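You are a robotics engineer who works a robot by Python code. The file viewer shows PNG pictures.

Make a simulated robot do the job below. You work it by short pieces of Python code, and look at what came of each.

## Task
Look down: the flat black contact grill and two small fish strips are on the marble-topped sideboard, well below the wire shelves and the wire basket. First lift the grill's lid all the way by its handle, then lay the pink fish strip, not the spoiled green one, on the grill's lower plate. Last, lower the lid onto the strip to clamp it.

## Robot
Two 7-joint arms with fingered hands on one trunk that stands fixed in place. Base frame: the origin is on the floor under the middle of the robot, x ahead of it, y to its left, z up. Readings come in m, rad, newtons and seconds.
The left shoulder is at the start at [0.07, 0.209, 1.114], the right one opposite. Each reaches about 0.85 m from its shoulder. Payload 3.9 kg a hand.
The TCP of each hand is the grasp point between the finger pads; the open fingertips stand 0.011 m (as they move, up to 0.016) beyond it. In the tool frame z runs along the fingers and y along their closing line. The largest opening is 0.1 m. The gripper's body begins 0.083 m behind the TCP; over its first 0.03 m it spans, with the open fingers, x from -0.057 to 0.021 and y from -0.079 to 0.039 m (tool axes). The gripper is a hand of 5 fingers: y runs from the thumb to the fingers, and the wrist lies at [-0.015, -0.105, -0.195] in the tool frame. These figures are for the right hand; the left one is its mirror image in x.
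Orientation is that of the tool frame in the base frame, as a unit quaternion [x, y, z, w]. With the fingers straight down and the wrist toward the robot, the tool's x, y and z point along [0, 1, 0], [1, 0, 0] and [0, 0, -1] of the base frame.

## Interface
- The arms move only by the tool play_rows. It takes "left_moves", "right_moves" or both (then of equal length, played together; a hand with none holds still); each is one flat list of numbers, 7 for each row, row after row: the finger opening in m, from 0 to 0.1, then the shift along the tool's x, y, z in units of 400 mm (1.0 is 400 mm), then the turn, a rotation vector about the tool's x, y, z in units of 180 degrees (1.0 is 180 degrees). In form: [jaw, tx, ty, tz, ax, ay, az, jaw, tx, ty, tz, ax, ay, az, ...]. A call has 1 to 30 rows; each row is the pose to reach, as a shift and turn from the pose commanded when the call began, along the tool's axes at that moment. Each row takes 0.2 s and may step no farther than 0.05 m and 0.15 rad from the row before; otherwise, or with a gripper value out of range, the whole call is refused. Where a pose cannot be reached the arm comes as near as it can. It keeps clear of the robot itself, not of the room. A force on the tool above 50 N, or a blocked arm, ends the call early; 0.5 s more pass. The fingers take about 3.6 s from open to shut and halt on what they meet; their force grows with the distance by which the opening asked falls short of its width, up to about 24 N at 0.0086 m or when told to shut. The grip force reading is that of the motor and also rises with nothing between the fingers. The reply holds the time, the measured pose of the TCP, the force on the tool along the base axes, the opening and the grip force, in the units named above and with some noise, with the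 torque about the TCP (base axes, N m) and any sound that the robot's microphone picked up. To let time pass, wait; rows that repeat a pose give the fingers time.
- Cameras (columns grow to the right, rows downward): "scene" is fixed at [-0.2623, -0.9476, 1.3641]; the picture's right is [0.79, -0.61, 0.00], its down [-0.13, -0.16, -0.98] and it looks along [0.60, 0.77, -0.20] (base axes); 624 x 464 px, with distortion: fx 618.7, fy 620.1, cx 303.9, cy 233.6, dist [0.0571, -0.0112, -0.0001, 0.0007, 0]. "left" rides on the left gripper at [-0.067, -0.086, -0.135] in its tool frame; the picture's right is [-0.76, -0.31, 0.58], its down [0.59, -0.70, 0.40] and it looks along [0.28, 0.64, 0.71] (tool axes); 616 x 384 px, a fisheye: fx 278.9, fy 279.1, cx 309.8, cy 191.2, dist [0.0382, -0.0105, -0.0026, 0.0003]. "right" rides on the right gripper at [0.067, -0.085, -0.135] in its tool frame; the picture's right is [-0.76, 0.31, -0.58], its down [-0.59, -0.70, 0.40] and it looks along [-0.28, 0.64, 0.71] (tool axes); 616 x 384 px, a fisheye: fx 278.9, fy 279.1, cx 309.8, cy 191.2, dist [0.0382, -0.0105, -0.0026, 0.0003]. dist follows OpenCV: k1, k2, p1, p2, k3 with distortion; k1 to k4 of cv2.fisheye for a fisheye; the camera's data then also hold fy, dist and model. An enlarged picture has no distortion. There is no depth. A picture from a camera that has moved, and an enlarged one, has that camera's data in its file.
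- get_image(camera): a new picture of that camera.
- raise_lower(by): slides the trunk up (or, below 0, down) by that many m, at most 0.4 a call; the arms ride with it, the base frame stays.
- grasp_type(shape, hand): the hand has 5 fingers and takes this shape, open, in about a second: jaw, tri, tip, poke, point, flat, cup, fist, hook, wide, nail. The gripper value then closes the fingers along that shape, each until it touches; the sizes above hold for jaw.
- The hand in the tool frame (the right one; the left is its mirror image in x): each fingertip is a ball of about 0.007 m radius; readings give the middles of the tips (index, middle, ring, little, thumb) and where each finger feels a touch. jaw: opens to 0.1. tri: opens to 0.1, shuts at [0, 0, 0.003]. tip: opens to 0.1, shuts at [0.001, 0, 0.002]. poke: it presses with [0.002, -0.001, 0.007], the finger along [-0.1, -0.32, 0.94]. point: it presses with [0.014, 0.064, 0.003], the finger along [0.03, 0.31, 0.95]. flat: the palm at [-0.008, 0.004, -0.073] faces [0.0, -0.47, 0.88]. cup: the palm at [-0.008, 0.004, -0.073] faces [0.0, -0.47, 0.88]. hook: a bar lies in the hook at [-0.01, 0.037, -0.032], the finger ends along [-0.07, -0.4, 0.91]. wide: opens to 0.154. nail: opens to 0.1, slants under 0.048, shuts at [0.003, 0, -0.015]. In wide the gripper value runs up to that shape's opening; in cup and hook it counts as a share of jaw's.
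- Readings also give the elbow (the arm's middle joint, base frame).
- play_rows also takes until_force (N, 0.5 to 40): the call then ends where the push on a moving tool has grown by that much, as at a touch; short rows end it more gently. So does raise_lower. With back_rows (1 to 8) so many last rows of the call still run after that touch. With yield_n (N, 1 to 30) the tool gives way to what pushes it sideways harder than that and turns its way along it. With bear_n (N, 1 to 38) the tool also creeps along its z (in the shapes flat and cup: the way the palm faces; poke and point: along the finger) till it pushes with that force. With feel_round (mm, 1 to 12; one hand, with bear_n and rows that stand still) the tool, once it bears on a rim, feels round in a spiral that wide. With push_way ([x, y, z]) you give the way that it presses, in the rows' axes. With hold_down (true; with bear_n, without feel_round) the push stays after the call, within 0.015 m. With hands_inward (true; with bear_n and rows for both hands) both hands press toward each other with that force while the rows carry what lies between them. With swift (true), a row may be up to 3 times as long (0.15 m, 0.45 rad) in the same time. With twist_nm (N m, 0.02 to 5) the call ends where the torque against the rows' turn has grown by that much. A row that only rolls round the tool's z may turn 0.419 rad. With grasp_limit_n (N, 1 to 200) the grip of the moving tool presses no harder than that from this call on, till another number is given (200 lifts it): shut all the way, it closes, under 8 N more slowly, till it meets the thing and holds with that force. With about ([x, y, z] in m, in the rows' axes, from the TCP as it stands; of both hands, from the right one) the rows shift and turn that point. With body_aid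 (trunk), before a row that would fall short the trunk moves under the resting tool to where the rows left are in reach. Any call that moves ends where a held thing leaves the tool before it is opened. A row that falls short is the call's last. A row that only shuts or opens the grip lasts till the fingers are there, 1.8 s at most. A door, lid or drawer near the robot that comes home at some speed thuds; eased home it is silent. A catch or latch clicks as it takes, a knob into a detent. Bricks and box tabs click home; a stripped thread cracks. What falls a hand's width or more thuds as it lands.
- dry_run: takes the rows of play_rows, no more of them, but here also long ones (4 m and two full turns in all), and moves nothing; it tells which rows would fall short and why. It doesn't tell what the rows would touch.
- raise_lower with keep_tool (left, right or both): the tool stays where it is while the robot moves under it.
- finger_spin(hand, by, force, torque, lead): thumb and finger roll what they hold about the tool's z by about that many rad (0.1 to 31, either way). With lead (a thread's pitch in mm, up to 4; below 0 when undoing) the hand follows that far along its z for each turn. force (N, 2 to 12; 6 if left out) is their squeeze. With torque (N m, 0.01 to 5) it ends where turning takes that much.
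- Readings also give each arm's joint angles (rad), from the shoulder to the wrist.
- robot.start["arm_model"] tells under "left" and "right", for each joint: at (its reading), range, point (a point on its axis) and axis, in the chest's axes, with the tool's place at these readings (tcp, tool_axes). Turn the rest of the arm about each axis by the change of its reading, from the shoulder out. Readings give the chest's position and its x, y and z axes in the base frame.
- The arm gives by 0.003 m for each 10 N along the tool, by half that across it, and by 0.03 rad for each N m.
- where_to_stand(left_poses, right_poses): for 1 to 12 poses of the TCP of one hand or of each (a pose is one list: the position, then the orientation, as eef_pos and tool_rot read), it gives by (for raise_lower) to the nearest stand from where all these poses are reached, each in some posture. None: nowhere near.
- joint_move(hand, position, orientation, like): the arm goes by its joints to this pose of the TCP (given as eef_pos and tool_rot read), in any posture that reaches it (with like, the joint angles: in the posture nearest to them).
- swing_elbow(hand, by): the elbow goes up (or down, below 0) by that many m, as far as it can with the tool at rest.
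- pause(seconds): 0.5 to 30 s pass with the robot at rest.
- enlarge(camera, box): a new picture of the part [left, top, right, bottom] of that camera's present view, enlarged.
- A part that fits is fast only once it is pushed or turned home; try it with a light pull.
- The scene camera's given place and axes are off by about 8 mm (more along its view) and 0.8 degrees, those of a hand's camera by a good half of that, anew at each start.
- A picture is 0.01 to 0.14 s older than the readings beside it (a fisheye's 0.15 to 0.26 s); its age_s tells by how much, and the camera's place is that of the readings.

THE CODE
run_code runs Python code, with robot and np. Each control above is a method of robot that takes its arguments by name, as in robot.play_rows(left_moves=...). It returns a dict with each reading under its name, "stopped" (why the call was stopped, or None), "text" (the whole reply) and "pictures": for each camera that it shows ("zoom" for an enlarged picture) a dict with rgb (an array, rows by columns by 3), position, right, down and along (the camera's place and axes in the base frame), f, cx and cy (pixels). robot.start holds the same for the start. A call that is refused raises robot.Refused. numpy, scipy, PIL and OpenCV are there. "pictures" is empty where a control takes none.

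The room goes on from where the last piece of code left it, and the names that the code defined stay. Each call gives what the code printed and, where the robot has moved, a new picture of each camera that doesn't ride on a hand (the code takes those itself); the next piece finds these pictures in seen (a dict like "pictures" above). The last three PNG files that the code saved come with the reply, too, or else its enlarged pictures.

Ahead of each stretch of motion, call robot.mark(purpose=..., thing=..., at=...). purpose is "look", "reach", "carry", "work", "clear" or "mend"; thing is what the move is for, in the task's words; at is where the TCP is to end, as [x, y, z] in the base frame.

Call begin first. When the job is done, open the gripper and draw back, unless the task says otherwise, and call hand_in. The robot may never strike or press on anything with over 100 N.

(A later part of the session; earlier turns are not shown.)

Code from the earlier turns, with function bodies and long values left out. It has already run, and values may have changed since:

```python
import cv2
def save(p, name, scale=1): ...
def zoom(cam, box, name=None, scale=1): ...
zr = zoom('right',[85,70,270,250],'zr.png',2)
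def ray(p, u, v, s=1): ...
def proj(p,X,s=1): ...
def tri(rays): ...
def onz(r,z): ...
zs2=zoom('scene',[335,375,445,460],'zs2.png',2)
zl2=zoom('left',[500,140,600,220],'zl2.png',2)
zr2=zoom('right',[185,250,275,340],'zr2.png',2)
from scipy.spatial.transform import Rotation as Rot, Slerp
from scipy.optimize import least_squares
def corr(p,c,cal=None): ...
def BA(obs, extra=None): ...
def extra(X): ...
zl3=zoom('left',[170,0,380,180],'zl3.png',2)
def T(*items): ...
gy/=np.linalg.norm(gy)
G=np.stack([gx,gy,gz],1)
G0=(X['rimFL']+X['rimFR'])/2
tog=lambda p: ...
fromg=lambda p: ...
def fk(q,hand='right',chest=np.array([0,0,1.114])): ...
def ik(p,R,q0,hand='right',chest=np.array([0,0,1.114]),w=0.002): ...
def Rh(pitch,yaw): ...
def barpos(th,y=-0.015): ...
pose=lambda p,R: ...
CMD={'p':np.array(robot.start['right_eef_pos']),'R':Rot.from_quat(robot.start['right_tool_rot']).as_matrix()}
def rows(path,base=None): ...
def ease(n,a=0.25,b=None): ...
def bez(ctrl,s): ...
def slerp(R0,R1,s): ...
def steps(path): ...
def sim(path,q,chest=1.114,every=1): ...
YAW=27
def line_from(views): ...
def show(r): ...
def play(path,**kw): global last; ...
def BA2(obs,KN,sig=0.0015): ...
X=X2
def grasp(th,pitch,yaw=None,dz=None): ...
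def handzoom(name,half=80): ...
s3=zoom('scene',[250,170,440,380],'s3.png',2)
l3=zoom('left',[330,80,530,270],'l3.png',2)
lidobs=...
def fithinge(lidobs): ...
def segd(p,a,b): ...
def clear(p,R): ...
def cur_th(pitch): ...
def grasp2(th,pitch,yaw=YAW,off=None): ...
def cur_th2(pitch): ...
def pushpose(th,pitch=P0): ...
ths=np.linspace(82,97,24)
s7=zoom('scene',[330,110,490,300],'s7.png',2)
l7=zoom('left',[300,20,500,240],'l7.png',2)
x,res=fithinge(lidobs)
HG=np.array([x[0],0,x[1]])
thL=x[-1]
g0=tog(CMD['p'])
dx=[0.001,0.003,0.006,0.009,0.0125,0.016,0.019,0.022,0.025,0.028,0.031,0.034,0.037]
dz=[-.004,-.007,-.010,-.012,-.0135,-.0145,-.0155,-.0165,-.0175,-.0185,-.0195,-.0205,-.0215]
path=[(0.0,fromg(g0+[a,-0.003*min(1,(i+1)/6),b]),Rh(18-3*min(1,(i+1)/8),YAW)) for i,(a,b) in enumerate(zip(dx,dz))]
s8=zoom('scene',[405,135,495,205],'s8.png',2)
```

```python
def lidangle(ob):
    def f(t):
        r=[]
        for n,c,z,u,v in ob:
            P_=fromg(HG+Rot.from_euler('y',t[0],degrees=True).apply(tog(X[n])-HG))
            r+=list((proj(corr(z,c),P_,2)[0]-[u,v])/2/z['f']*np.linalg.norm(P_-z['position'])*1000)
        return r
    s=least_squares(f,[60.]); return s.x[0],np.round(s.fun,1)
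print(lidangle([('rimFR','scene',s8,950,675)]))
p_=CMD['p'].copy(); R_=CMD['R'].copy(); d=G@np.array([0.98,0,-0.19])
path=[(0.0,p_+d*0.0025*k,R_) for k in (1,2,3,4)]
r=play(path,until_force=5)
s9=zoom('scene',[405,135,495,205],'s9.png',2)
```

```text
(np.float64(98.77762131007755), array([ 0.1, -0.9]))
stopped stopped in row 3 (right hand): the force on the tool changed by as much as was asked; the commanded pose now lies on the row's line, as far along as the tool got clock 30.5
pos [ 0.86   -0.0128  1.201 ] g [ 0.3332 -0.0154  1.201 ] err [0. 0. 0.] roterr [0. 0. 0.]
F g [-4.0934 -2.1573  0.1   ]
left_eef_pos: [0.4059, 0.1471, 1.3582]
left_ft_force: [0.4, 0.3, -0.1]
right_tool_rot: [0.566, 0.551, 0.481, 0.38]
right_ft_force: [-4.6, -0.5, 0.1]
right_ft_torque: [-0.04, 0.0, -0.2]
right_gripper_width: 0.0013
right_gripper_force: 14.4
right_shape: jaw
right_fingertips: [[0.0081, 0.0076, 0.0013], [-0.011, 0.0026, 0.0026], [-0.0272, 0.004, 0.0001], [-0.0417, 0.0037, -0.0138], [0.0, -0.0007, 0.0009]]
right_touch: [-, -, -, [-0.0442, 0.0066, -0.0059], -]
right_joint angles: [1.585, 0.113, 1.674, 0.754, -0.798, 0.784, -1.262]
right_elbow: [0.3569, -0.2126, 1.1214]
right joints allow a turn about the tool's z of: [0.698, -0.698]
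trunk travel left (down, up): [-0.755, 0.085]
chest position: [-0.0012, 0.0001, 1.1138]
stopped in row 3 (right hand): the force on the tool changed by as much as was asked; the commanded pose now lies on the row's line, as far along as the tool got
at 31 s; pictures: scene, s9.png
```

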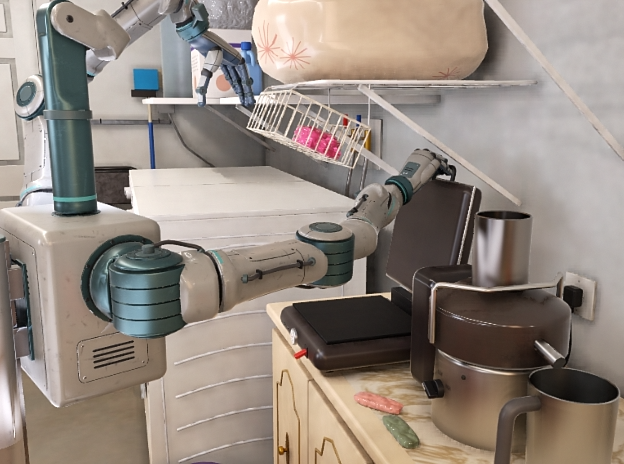

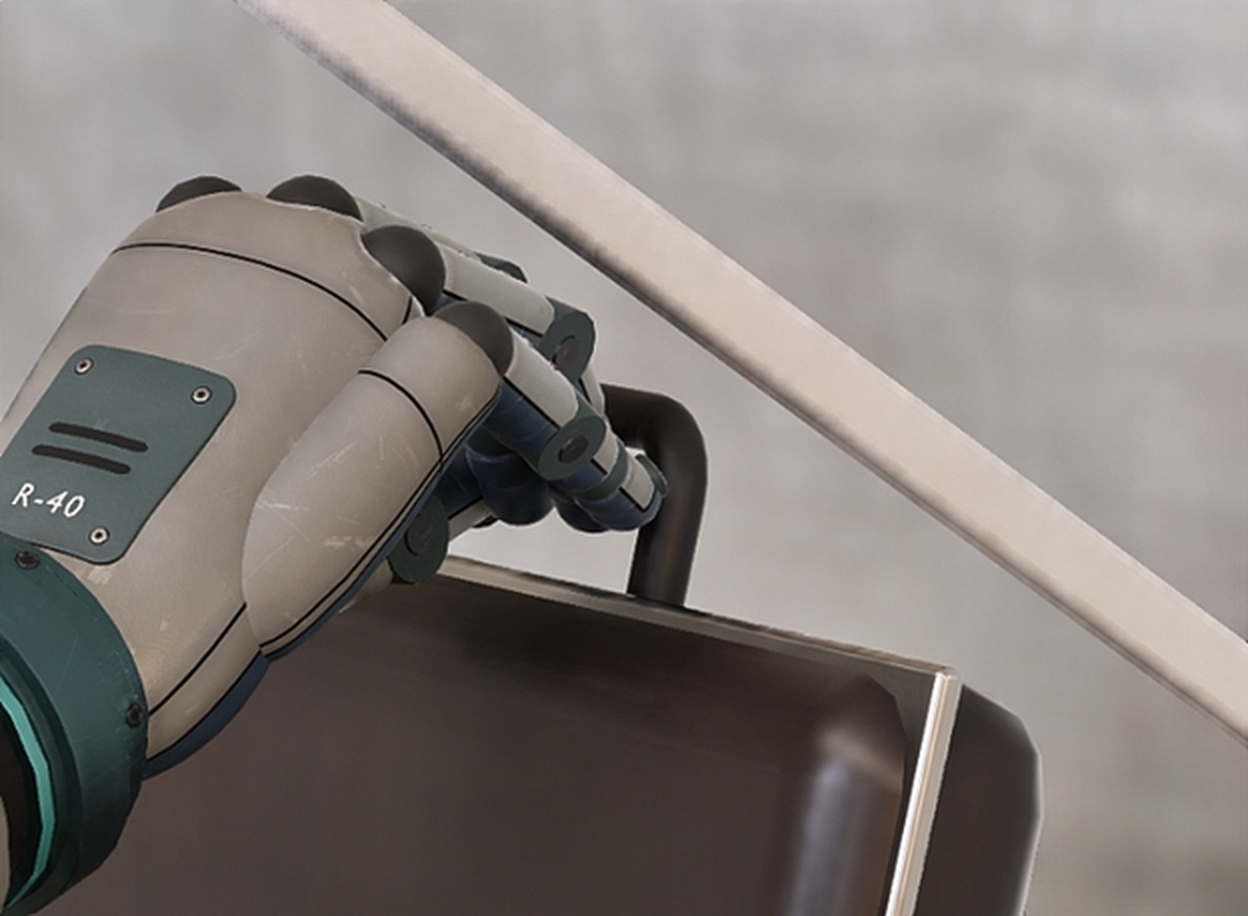

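```python
THOPEN=98.8
def pinkmask(z):
    a=np.asarray(z['rgb']).astype(int); R_,G_,B_=a[...,0],a[...,1],a[...,2]
    m=((R_-G_>38)&(G_-B_<28)&(G_>0.35*R_)&(R_>90)).astype(np.uint8)
    m=cv2.morphologyEx(m,cv2.MORPH_CLOSE,np.ones((7,7),np.uint8))
    cs,_=cv2.findContours(m,cv2.RETR_EXTERNAL,cv2.CHAIN_APPROX_NONE)
    return max(cs,key=cv2.contourArea)[:,0,:]
def fishrect(z,c,h):
    P_=np.array([onz(ray(corr(z,c),u,v),h)[:2] for u,v in pinkmask(z)[::3]])
    (cx,cy),(w,l),a=cv2.minAreaRect((P_*1000).astype(np.float32))
    if w>l: w,l,a=l,w,a-90
    return np.round([cx,cy,w,l,a],1)
for k,it in dict(edgeX=(('scene',zs2,400,352),('right',zr2,467,432)),E1=(('scene',zs2,771,335),('right',zr2,773,364)),E1b=(('scene',zs2,718,375),('left',zl2,431,575),('right',zr2,750,455)),C=(('scene',zs2,500,297),('left',zl2,297,660),('right',zr2,532,352)),mBL=(('left',zl3,905,932),('right',zr,958,169))).items(): print(k,T(*it))
N,D=line_from([('scene',zs2,[(105,5),(865,912)]),('right',zr2,[(162,2),(945,1105)])])
x=np.linalg.solve(np.vstack([N,gy]),np.r_[D,-0.3+gy@G0]); print('marble edge',x)
print(fishrect(zr2,'right',0.809),fishrect(zl2,'left',0.809))
def Rdown(az,tilt=0):
    R0=np.stack([[0,1,0],[1,0,0],[0,0,-1]],1).astype(float)
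    return Rot.from_euler('z',az,degrees=True).as_matrix()@Rot.from_euler('y',-tilt,degrees=True).as_matrix()@R0
def handS(j):
    h=j/2
    return np.array([[0.006,0.007+h,0.002,.008],[-.011,.007+h,.004,.008],[-.028,.007+h,0,.008],[-.043,.009+h,-.012,.008],[0,-.008-h,.003,.008],[0,-.017-.8*h,-.022,.011],[0.009,0.021+.55*h,-0.034,.011],[-.009,.028+.5*h,-.031,.011],[-.027,.024+.5*h,-.033,.011],[-.047,.016+.5*h,-.044,.01],[0.012,0.025,-0.075,.011],[-.009,.028,-.075,.011],[-.03,.025,-.076,.011],[-.048,.017,-.078,.011],[0.008,-0.035-.3*h,-0.07,.02],[-.035,-.02,-.105,.025],[0.067,-0.095,-0.15,.028],[-.015,-.06,-.135,.048],[-.015,-.105,-.195,.065]])
def boxd(s,lo,hi): return np.linalg.norm(np.maximum(0,np.maximum(np.array(lo)-s,s-np.array(hi))))
def cyld(s,c,r,z0,z1): return np.hypot(max(0,np.hypot(s[0]-c[0],s[1]-c[1])-r),max(0,z0-s[2],s[2]-z1))
def clear2(j,p,R,th=THOPEN):
    H=handS(j); S=[tog(p+R@h[:3]) for h in H]
    Rl=Rot.from_euler('y',-th,degrees=True)
    fs=dict(bask=lambda s:min(segd(s,(.148,.029,1.21),(-.037,.029,1.293)),segd(s,(.148,.029,1.21),(.189,.029,1.298)),segd(s,(.148,.029,1.21),(.148,.3,1.21))),
      strut=lambda s:segd(s,(.12,-.04,1.396),(.543,-.04,1.118))-.008,
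      pulp=lambda s:boxd(s,(.178,-.295,.8),(.325,-.205,1.035)),
      juic=lambda s:min(cyld(s,(.25,-.4),.105,.8,.95),cyld(s,(.25,-.4),.118,.945,1.04),cyld(s,(.25,-.4),.05,1,1.16),segd(s,(.127,-.4,.955),(.127,-.4,1.05))-.006,segd(s,(.13,-.4,.87),(.15,-.4,.87))-.02),
      grill=lambda s:boxd(s,(0,-.162,.8),(.305,.162,.869)),
      lid=lambda s:boxd(HG+Rl.apply(s-HG),(0,-.162,.886),(.28,.162,.936)))
    return {k:int(1000*min(f(s)-h[3] for s,h in zip(S,H))) for k,f in fs.items()}
fr=fishrect(zr2,'right',0.809); AZ=float(fr[4]); FC=np.array([fr[0]/1000,fr[1]/1000,0.809])
Rf=Rdown(AZ); pf=FC+Rf[:,0]*0.005; pf[2]=0.813
pre=pf+np.array([-0.004,0,0.055])
n=17; s=ease(n,0.25,0.25)
ctrl=[CMD['p'],fromg([0.16,-0.06,1.21]),fromg([0.04,-0.26,1.02]),pre]
path=list(zip(np.clip((np.arange(n)-2)*0.005,0,0.062),bez(ctrl,s),slerp(CMD['R'],Rf,(s-0.05)/0.92)))
print(steps(path))
for j,p,R in path: print(tog(p),clear2(j,p,R))
print(clear2(0.062,pf,Rf))
print(robot.dry_run(right_moves=rows(path+[(0.062,pf,Rf)]))['text'])
sim(path+[(0.062,pf,Rf)],np.array(last['right_joint angles']),every=3)
```

```text
edgeX (array([ 0.5021, -0.1753,  0.7999]), [0.9, 0.9])
E1 (array([ 0.5429, -0.2222,  0.8087]), [0.4, 0.4])
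E1b (array([ 0.5246, -0.2272,  0.8094]), [0.3, 0.1, 0.4])
C (array([ 0.5211, -0.1789,  0.8055]), [0.3, 1.5, 1.5])
mBL (array([1.1382, 0.2297, 0.7995]), [0.9, 0.9])
marble edge [ 0.5041 -0.1781  0.7937]
[ 520.3 -178.3   34.5   99.4   16.9] [ 520.7 -178.1   34.2  100.1   16.2]
(np.float64(0.04393994930103555), 0.11533252267629475)
[ 0.3282 -0.0167  1.2012] {'bask': 47, 'strut': 9, 'pulp': 82, 'juic': 149, 'grill': 212, 'lid': -2}
[ 0.3133 -0.0212  1.2012] {'bask': 53, 'strut': 18, 'pulp': 84, 'juic': 151, 'grill': 212, 'lid': 8}
[ 0.2893 -0.0303  1.199 ] {'bask': 65, 'strut': 32, 'pulp': 95, 'juic': 155, 'grill': 220, 'lid': 22}
[ 0.2574 -0.0458  1.1919] {'bask': 86, 'strut': 54, 'pulp': 116, 'juic': 162, 'grill': 233, 'lid': 49}
[ 0.2223 -0.0676  1.178 ] {'bask': 99, 'strut': 85, 'pulp': 134, 'juic': 170, 'grill': 245, 'lid': 79}
[ 0.1907 -0.0918  1.1593] {'bask': 113, 'strut': 120, 'pulp': 140, 'juic': 176, 'grill': 254, 'lid': 105}
[ 0.1628 -0.1172  1.1368] {'bask': 136, 'strut': 157, 'pulp': 114, 'juic': 169, 'grill': 244, 'lid': 127}
[ 0.1383 -0.1431  1.1112] {'bask': 164, 'strut': 195, 'pulp': 88, 'juic': 143, 'grill': 218, 'lid': 144}
[ 0.1172 -0.1692  1.0828] {'bask': 197, 'strut': 232, 'pulp': 62, 'juic': 116, 'grill': 190, 'lid': 159}
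[ 0.0993 -0.1948  1.0519] {'bask': 232, 'strut': 269, 'pulp': 45, 'juic': 91, 'grill': 165, 'lid': 173}
[ 0.0848 -0.2196  1.0186] {'bask': 265, 'strut': 305, 'pulp': 43, 'juic': 73, 'grill': 145, 'lid': 185}
[ 0.0741 -0.2429  0.983 ] {'bask': 298, 'strut': 342, 'pulp': 49, 'juic': 58, 'grill': 126, 'lid': 195}
[ 0.0678 -0.2638  0.9452] {'bask': 331, 'strut': 373, 'pulp': 51, 'juic': 48, 'grill': 103, 'lid': 201}
[ 0.0664 -0.2784  0.9122] {'bask': 358, 'strut': 385, 'pulp': 49, 'juic': 39, 'grill': 92, 'lid': 200}
[ 0.0681 -0.2868  0.8878] {'bask': 368, 'strut': 391, 'pulp': 44, 'juic': 34, 'grill': 90, 'lid': 197}
[ 0.0704 -0.2907  0.873 ] {'bask': 375, 'strut': 400, 'pulp': 41, 'juic': 30, 'grill': 92, 'lid': 196}
[ 0.0714 -0.2918  0.868 ] {'bask': 378, 'strut': 403, 'pulp': 40, 'juic': 28, 'grill': 93, 'lid': 196}
{'bask': 400, 'strut': 435, 'pulp': 37, 'juic': 37, 'grill': 86, 'lid': 203}
every row is in reach
right fingertips at the last pose, as now bent (base frame): [[0.526, -0.167, 0.81], [0.527, -0.185, 0.809], [0.533, -0.2, 0.812], [0.538, -0.214, 0.825], [0.521, -0.175, 0.811]]
0 [ 1.58  0.14  1.67  0.82 -0.79  0.82 -1.29] 0.0 0.0 elb [-0.06 -0.39  1.12] wr [ 0.14 -0.12  1.15]
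3 [ 1.63  0.43  1.64  1.39 -0.49  1.05 -1.68] 0.0 0.0 elb [-0.04 -0.47  1.13] wr [ 0.07 -0.16  1.17]
6 [ 1.74  0.77  1.6   1.93 -0.03  1.23 -2.02] 0.0 0.0 elb [-0.05 -0.57  1.15] wr [-0.02 -0.24  1.19]
9 [ 1.75  1.04  1.57  2.21  0.34  1.25 -2.24] 0.0 0.0 elb [-0.09 -0.64  1.14] wr [-0.05 -0.31  1.17]
12 [ 1.68  1.22  1.48  2.26  0.63  1.19 -2.5 ] 0.0 0.0 elb [-0.12 -0.68  1.12] wr [-0.03 -0.36  1.12]
15 [ 1.59  1.22  1.41  2.15  0.74  1.12 -2.63] 0.0 0.0 elb [-0.12 -0.68  1.11] wr [-0.   -0.37  1.07]
17 [ 1.47  1.18  1.36  2.09  0.62  0.99 -2.52] 0.0 0.0 elb [-0.11 -0.68  1.09] wr [ 0.   -0.37  1.01]
at 31 s; pictures: scene
```

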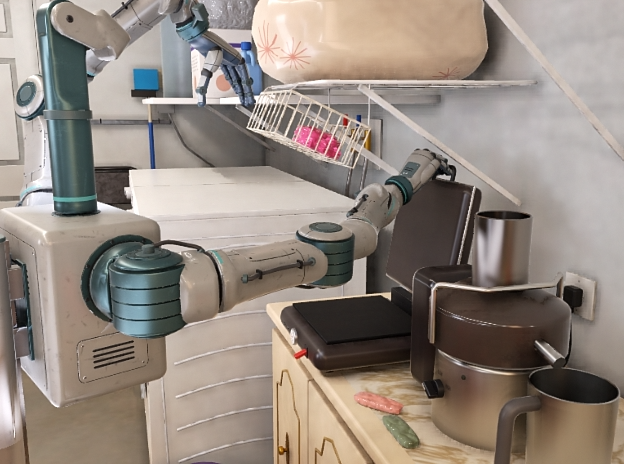

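```python
z=zoom('left',[540,170,616,330],'lz.png',2)
h=robot.get_image(camera='left')['pictures']['left']; save(h,'lh.png',2)
print(T(('left',p0_left,1165,558),('right',p0_right,355,752)))
```

```text
(array([ 0.2173, -0.3666,  0.1046]), [2.1, 2.1])
at 31 s; pictures: lz.png, lh.png
```

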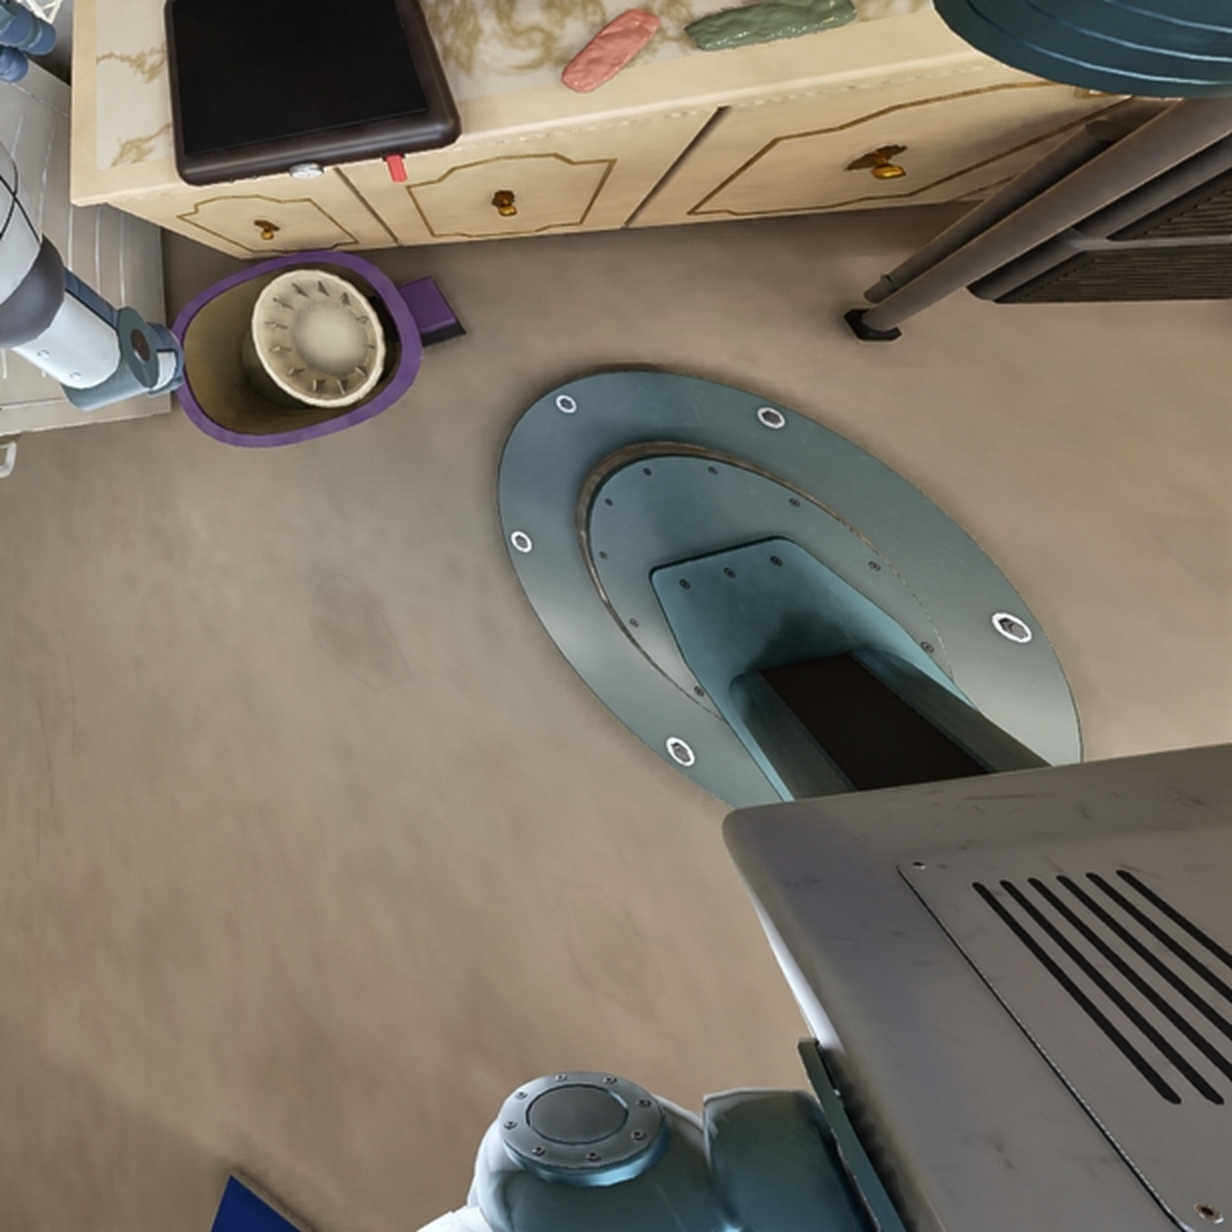

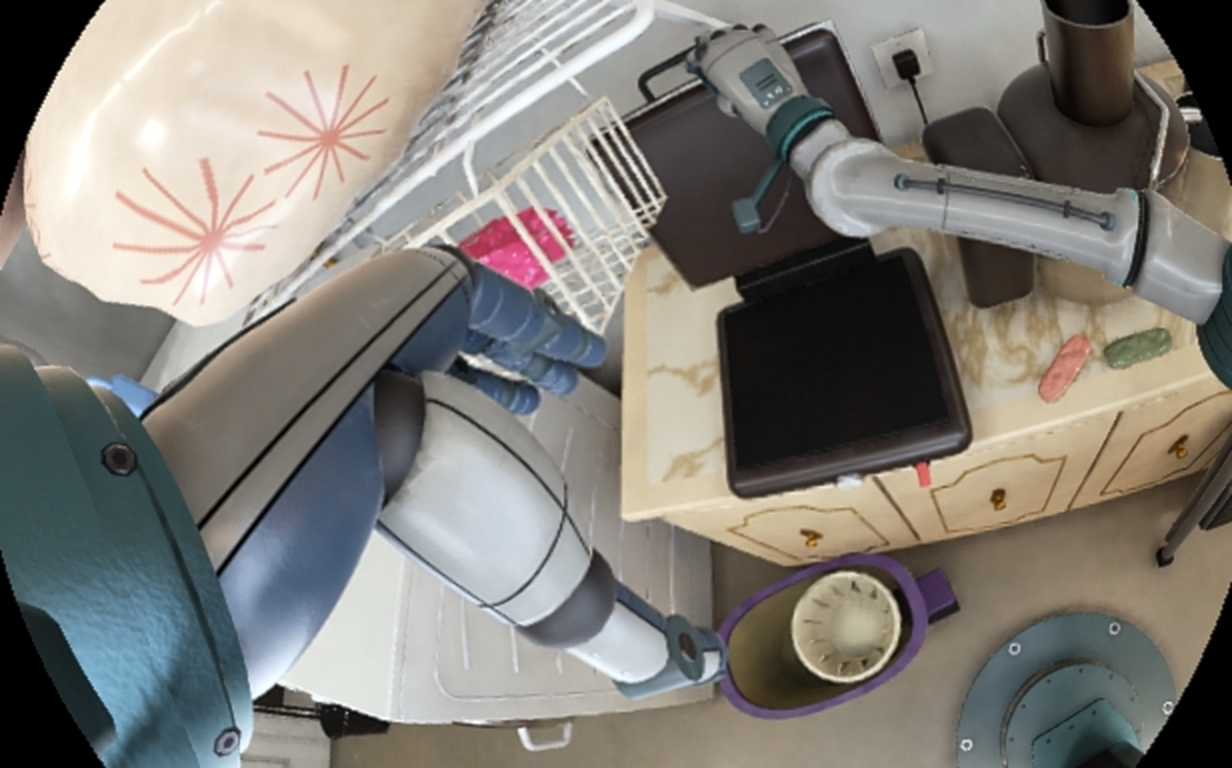

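```python
robot.mark(purpose='reach',thing="the pink fish strip",at=list(map(float,pf)))
r=play(path)
h=robot.get_image(camera='right')['pictures']['right']; save(h,'h2.png',2)
uv=proj(h,FC)[0]; print(uv)
r10=zoom('right',[int(uv[0]-75),int(min(uv[1]-75,234)),int(uv[0]+75),int(min(384,uv[1]+75))],'r10.png',2)
s10=zoom('scene',[320,340,450,440],'s10.png',2)
```

```text
stopped None clock 34.4
pos [ 0.5171 -0.1761  0.8658] g [ 0.0744 -0.2934  0.8658] err [ 0.0023 -0.0026 -0.0022] roterr [-0.0064  0.0048 -0.006 ]
F g [ 0.4281  0.2769 -0.8   ]
left_eef_pos: [0.4073, 0.1457, 1.3582]
left_ft_force: [-0.2, 0.7, -0.7]
right_tool_rot: [0.593, 0.805, 0.004, 0.0]
right_ft_force: [0.5, 0.1, -0.8]
right_ft_torque: [-0.01, 0.01, 0.02]
right_gripper_width: 0.0623
right_gripper_force: 0.1
right_shape: jaw
right_fingertips: [[0.0067, 0.0376, 0.0039], [-0.0102, 0.0384, 0.0045], [-0.0281, 0.0378, 0.0003], [-0.0417, 0.0395, -0.0137], [-0.0013, -0.0378, 0.0031]]
right_joint angles: [1.574, 1.23, 1.407, 2.142, 0.744, 1.086, -2.641]
right_elbow: [0.1959, -0.4721, 1.1073]
right joints allow a turn about the tool's z of: [5.934, -0.175]
trunk travel left (down, up): [-0.755, 0.085]
chest position: [-0.0011, -0.0002, 1.1133]
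[269.7586 261.198 ]
at 34 s; pictures: scene, h2.png, r10.png, s10.png
```

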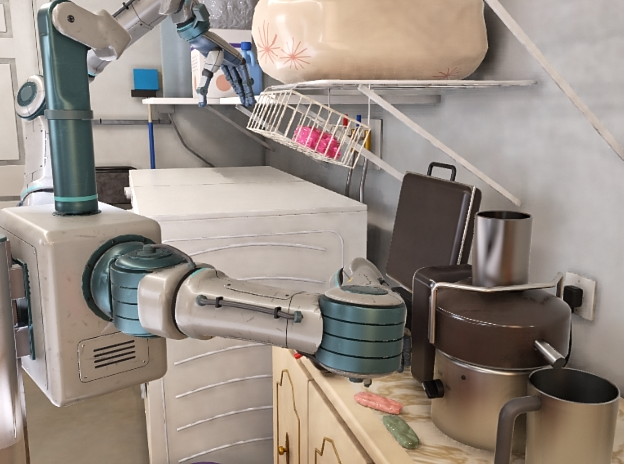

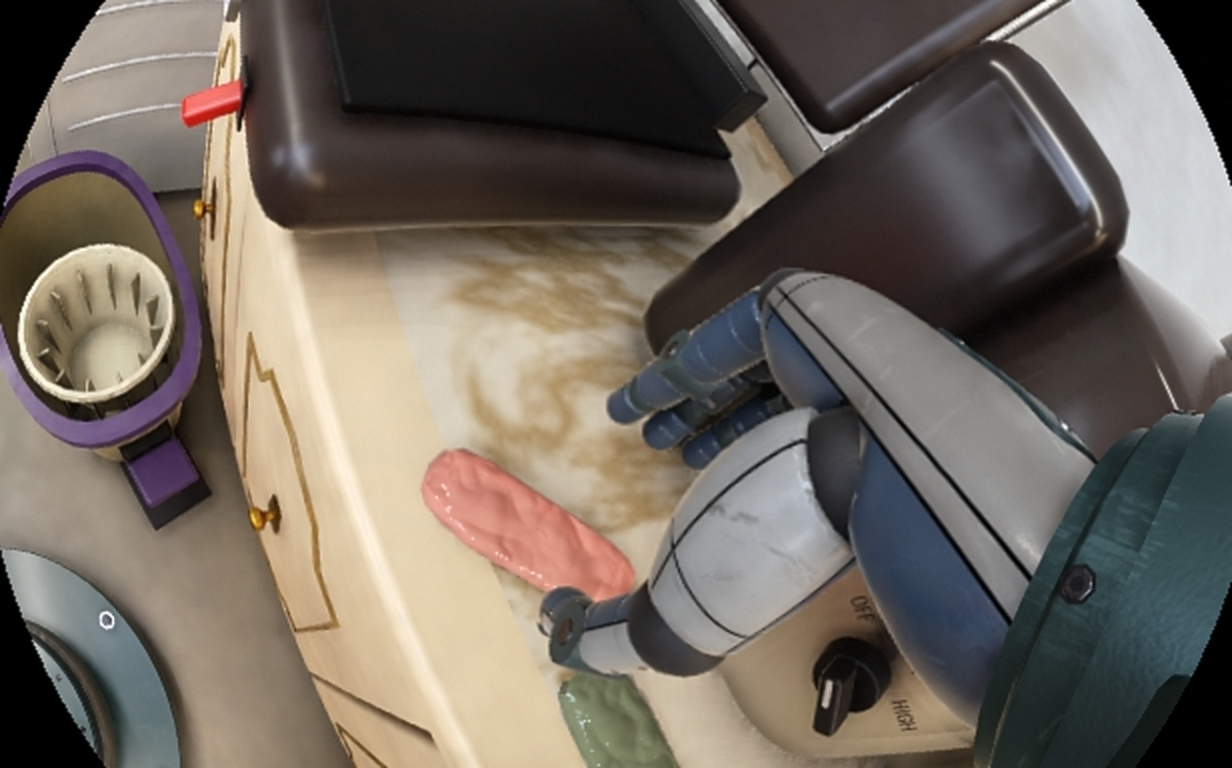

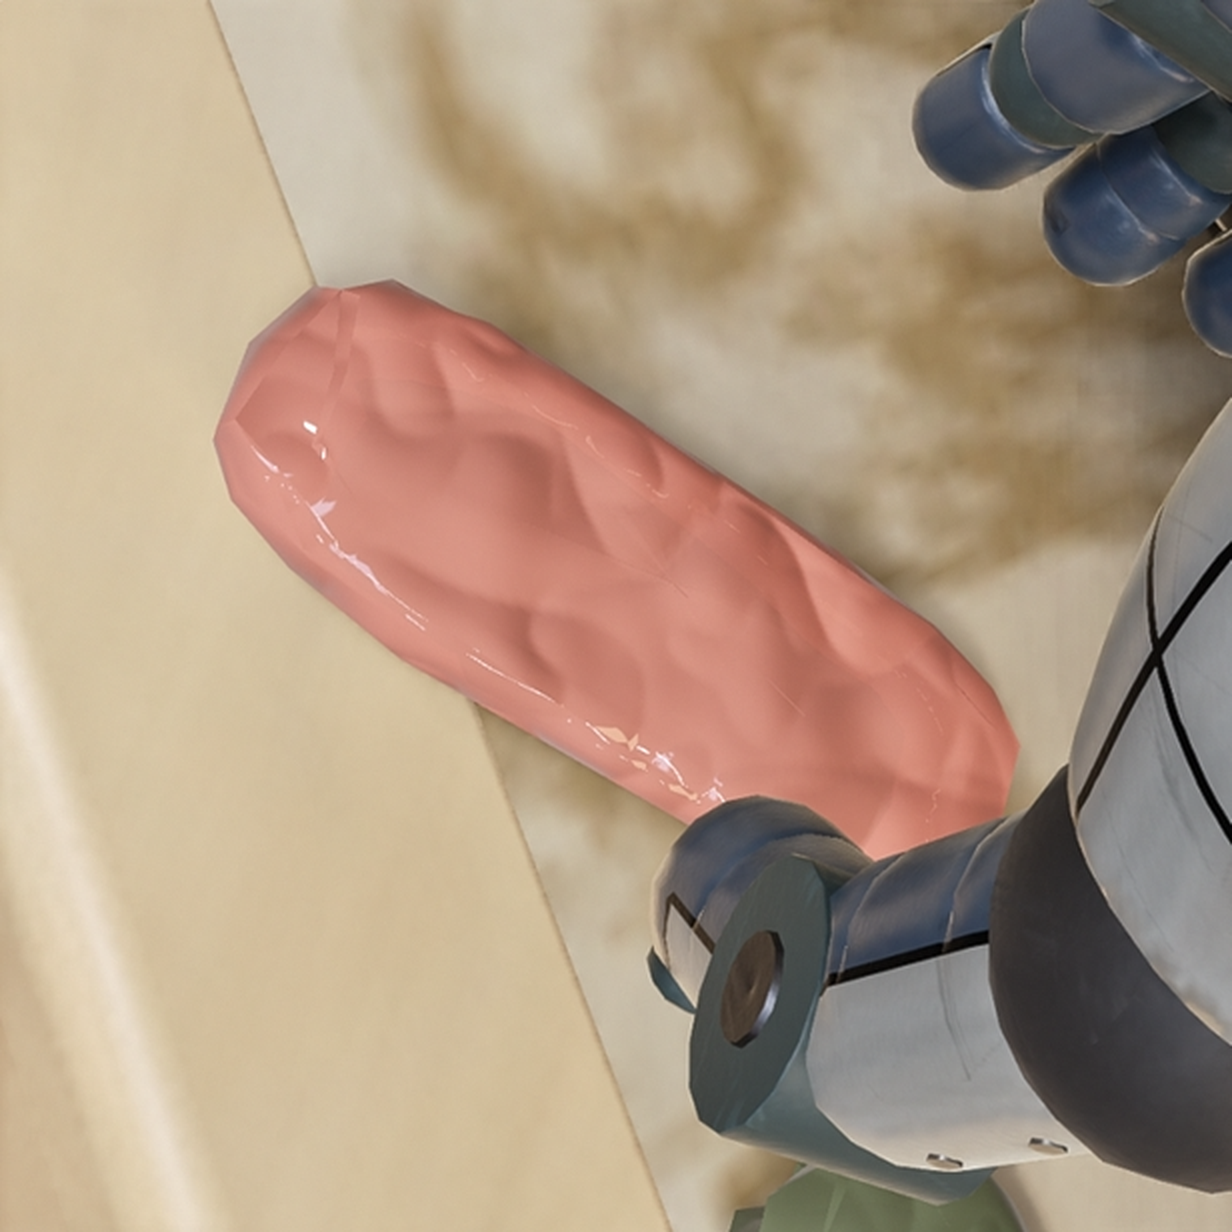

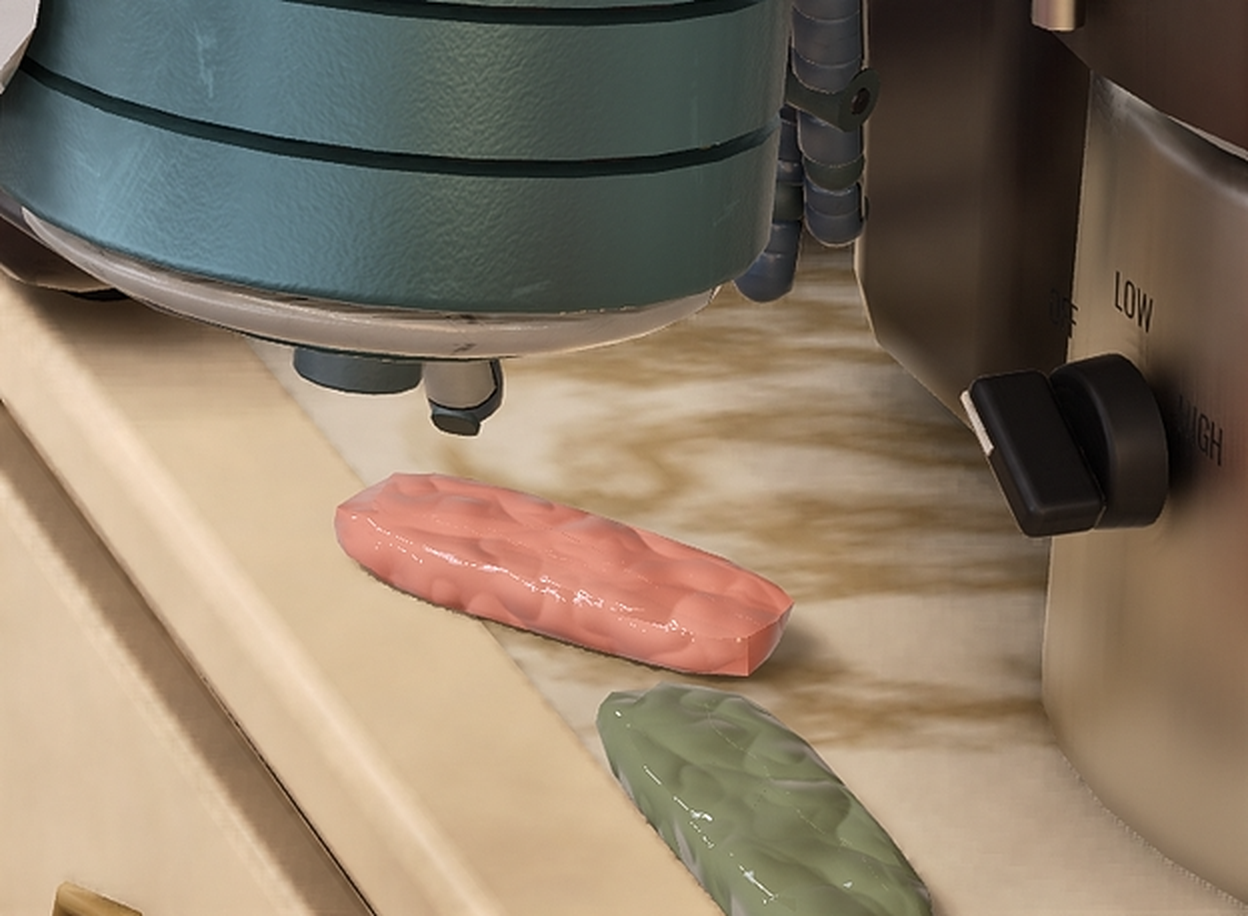

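```python
print('E2',T(('right',r10,232,420),('scene',zs2,232,222),('right',zr2,300,336)))
print('E2a',T(('right',r10,340,291),('scene',zs2,298,181),('right',zr2,338,245)))
print('E1',T(('right',r10,1018,745),('scene',zs2,771,335),('right',zr2,773,364)))
N,D=line_from([('scene',zs2,[(105,5),(865,912)]),('right',zr2,[(162,2),(945,1105)]),('right',r10,[(208,2),(668,1228)])])
x=np.linalg.lstsq(np.vstack([N,gy]),np.r_[D,-0.3+gy@G0],rcond=None)[0]; print('marble edge',x,N@x-D)
for hh in (0.803,0.806,0.809): print(hh,fishrect(r10,'right',hh),fishrect(zr2,'right',hh))
print('plate',tog(T(('right',h,345,102),('scene',s3,545,750),('left',l3,748,815))[0]))
Rt=Rot.from_quat(last['right_tool_rot']).as_matrix(); tips=np.array(last['right_eef_pos'])+np.array(last['right_fingertips'])@Rt.T
print(proj(corr(s10,'scene'),tips,2),proj(corr(r10,'right'),tips,2))
```

```text
E2 (array([ 0.4992, -0.1354,  0.8093]), [0.3, 0.7, 0.6])
E2a (array([ 0.5171, -0.1321,  0.8098]), [0.5, 0.2, 0.3])
E1 (array([ 0.543 , -0.2223,  0.809 ]), [0.4, 0.6, 0.2])
marble edge [ 0.5039 -0.178   0.7938] [ 0.0001  0.0001 -0.0002]
0.803 [ 522.8 -180.2   36.5  102.1   17.4] [ 522.1 -179.5   34.9  100.3   16.9]
0.806 [ 521.2 -179.5   36.   100.6   17.4] [ 521.2 -178.9   34.7   99.9   16.9]
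0.809 [ 519.7 -178.9   35.4   99.    17.4] [ 520.3 -178.3   34.5   99.4   16.9]
plate [ 0.0318 -0.1331  0.8688]
[[602.6066 241.0707]
 [677.4892 261.9123]
 [755.5596 264.8988]
 [822.2248 213.9335]
 [460.3982 381.8673]] [[ 966.1842  119.387 ]
 [1091.7608  212.1166]
 [1245.8707  301.478 ]
 [1443.652   320.1516]
 [ 750.139   917.8072]]
at 34 s; pictures: none, as the robot has not moved
```

```python
FC=np.array([0.5222,-0.1797,0.802]); Rf=Rdown(17.1)
pf=FC+Rf[:,0]*0.005; pf[2]=0.8085
s=ease(6,0.2,0.5)
path=[(0.062-0.010*t,CMD['p']+(pf-CMD['p'])*np.array([min(1,1.5*t),min(1,1.5*t),t]),Rf) for t in s]+[(0.0,pf,Rf)]
robot.mark(purpose='reach',thing="the pink fish strip",at=list(map(float,pf)))
r=play(path,grasp_limit_n=8)
r11=handzoom('r11.png',90)
s11=zoom('scene',[320,340,450,440],'s11.png',2)
```

```text
stopped None clock 36.6
pos [ 0.5227 -0.1755  0.8122] g [ 0.0794 -0.2908  0.8122] err [ 0.002  -0.0006  0.0037] roterr [-0.0012 -0.0016 -0.0053]
F g [0.6376 1.6503 3.6   ]
left_eef_pos: [0.4081, 0.146, 1.3578]
left_ft_force: [-0.4, 0.7, 1.0]
right_tool_rot: [0.592, 0.806, 0.0, 0.001]
right_ft_force: [1.2, 1.3, 3.6]
right_ft_torque: [0.01, -0.12, 0.03]
right_gripper_width: 0.0387
right_gripper_force: 7.9
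right_shape: jaw
right_fingertips: [[0.007, 0.0254, 0.004], [-0.0108, 0.0266, 0.0029], [-0.027, 0.0257, 0.0008], [-0.0431, 0.0278, -0.012], [0.0006, -0.0198, 0.0015]]
right_touch: [-, [-0.0074, 0.0279, 0.0109], -, -, -]
right_joint angles: [1.489, 1.169, 1.339, 2.065, 0.637, 0.969, -2.531]
right_elbow: [0.2059, -0.4612, 1.0944]
right joints allow a turn about the tool's z of: [5.934, -0.349]
trunk travel left (down, up): [-0.755, 0.085]
chest position: [-0.0011, 0.0005, 1.1132]
at 37 s; pictures: scene, r11.png, s11.png
```

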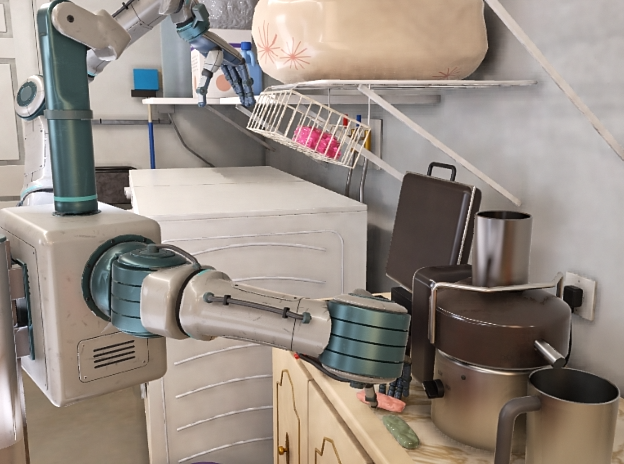

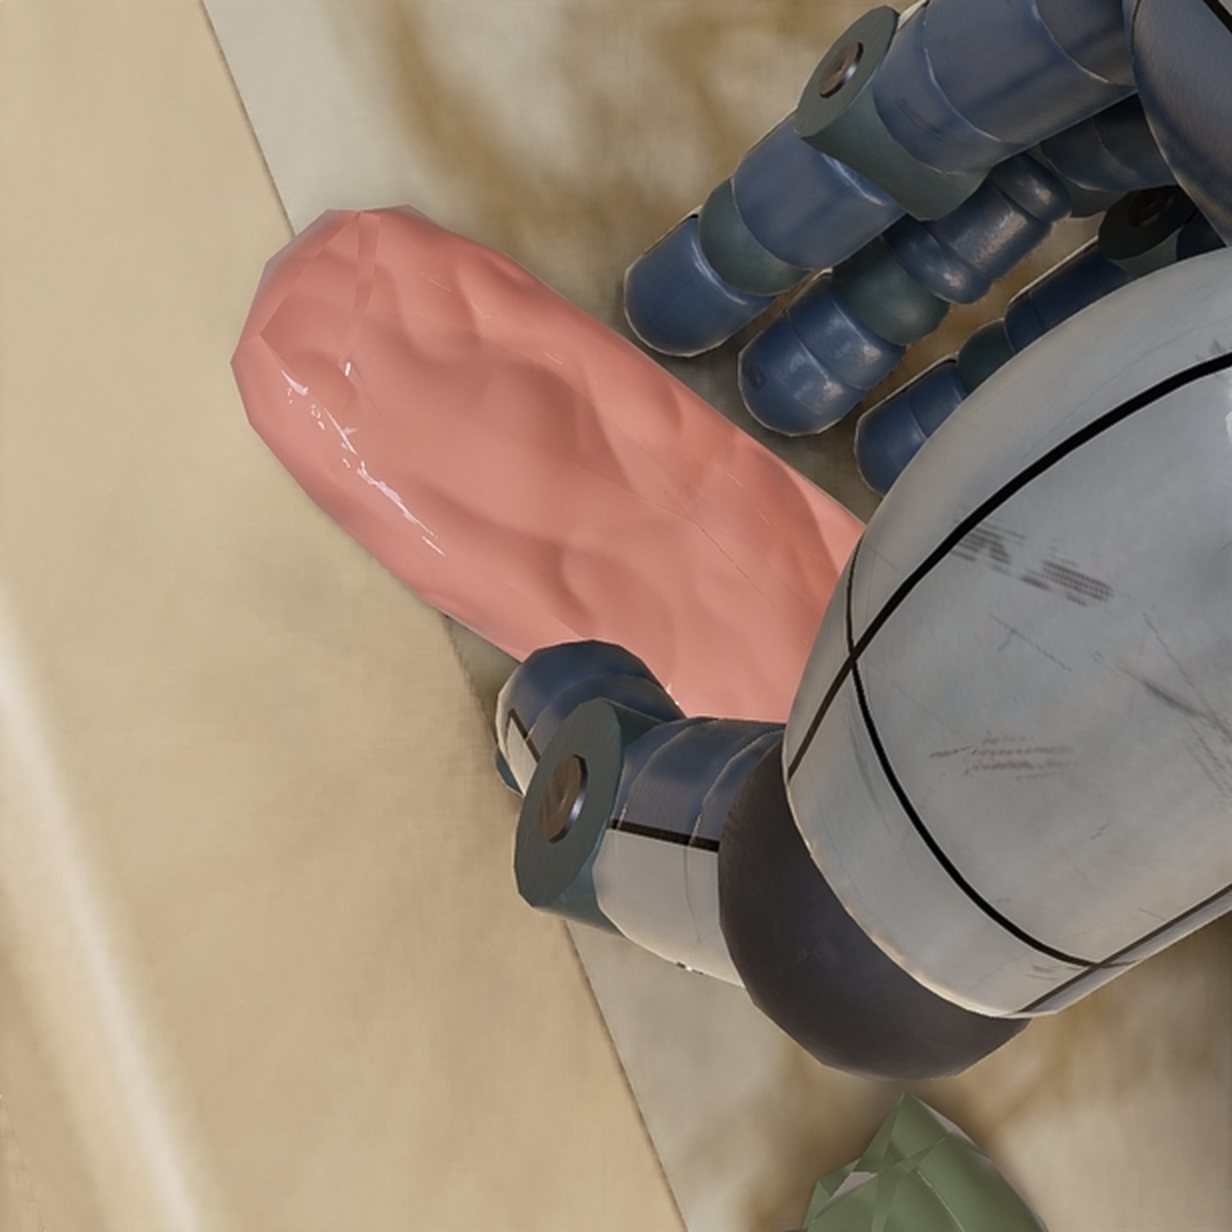

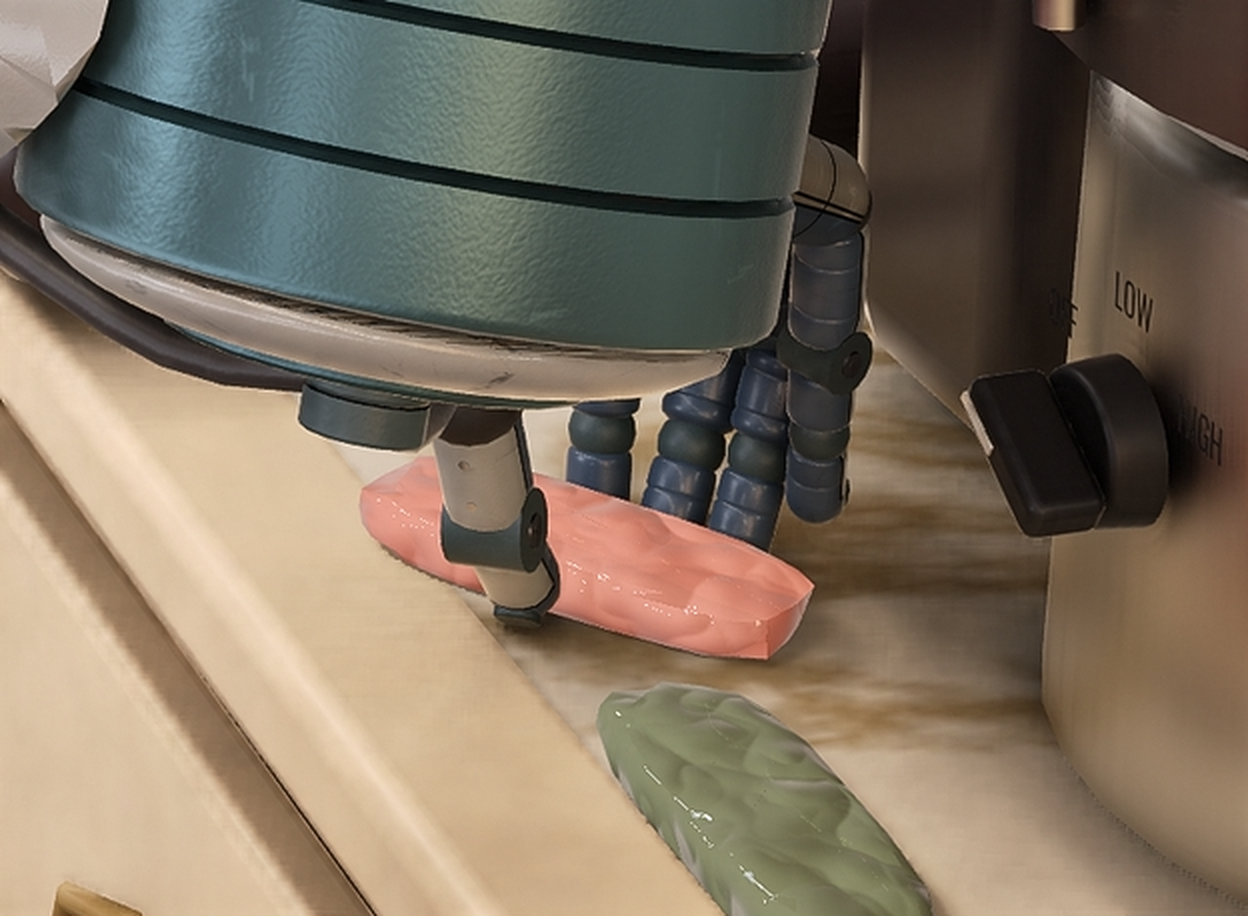

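```python
p2=pf+np.array([0,0,0.0035])
r=play([(0.0,p2,Rf)]*3)
r11=handzoom('r11.png',90)
s11=zoom('scene',[320,340,450,440],'s11.png',2)
```

```text
stopped None clock 37.8
pos [ 0.5249 -0.1768  0.8119] g [ 0.0819 -0.2912  0.8119] err [ 0.0042 -0.0019 -0.0001] roterr [ 0.0004 -0.0028 -0.0053]
F g [0.186  0.0736 1.7   ]
left_eef_pos: [0.4085, 0.1458, 1.3577]
left_ft_force: [0.3, 0.2, -0.3]
right_tool_rot: [0.592, 0.806, -0.001, 0.001]
right_ft_force: [0.2, 0.0, 1.7]
right_mean force: [-0.16, 0.12, 1.08]
right_ft_torque: [0.01, 0.01, -0.05]
right_gripper_width: 0.0246
right_gripper_force: 7.9
right_shape: jaw
right_fingertips: [[0.0061, 0.0225, 0.0039], [-0.0111, 0.0201, 0.0042], [-0.0281, 0.0177, 0.0009], [-0.0416, 0.0182, -0.0112], [0.001, -0.0159, 0.0018]]
right_touch: [[0.0066, 0.017, 0.0013], [-0.0105, 0.016, 0.0051], [-0.0277, 0.0119, 0.0002], -, [0.0, -0.0099, 0.0019]]
right_joint angles: [1.492, 1.169, 1.339, 2.066, 0.644, 0.974, -2.536]
right_elbow: [0.2077, -0.4624, 1.0951]
right joints allow a turn about the tool's z of: [5.934, -0.175]
trunk travel left (down, up): [-0.755, 0.085]
chest position: [-0.0007, 0.0005, 1.1132]
at 38 s; pictures: scene, r11.png, s11.png
```

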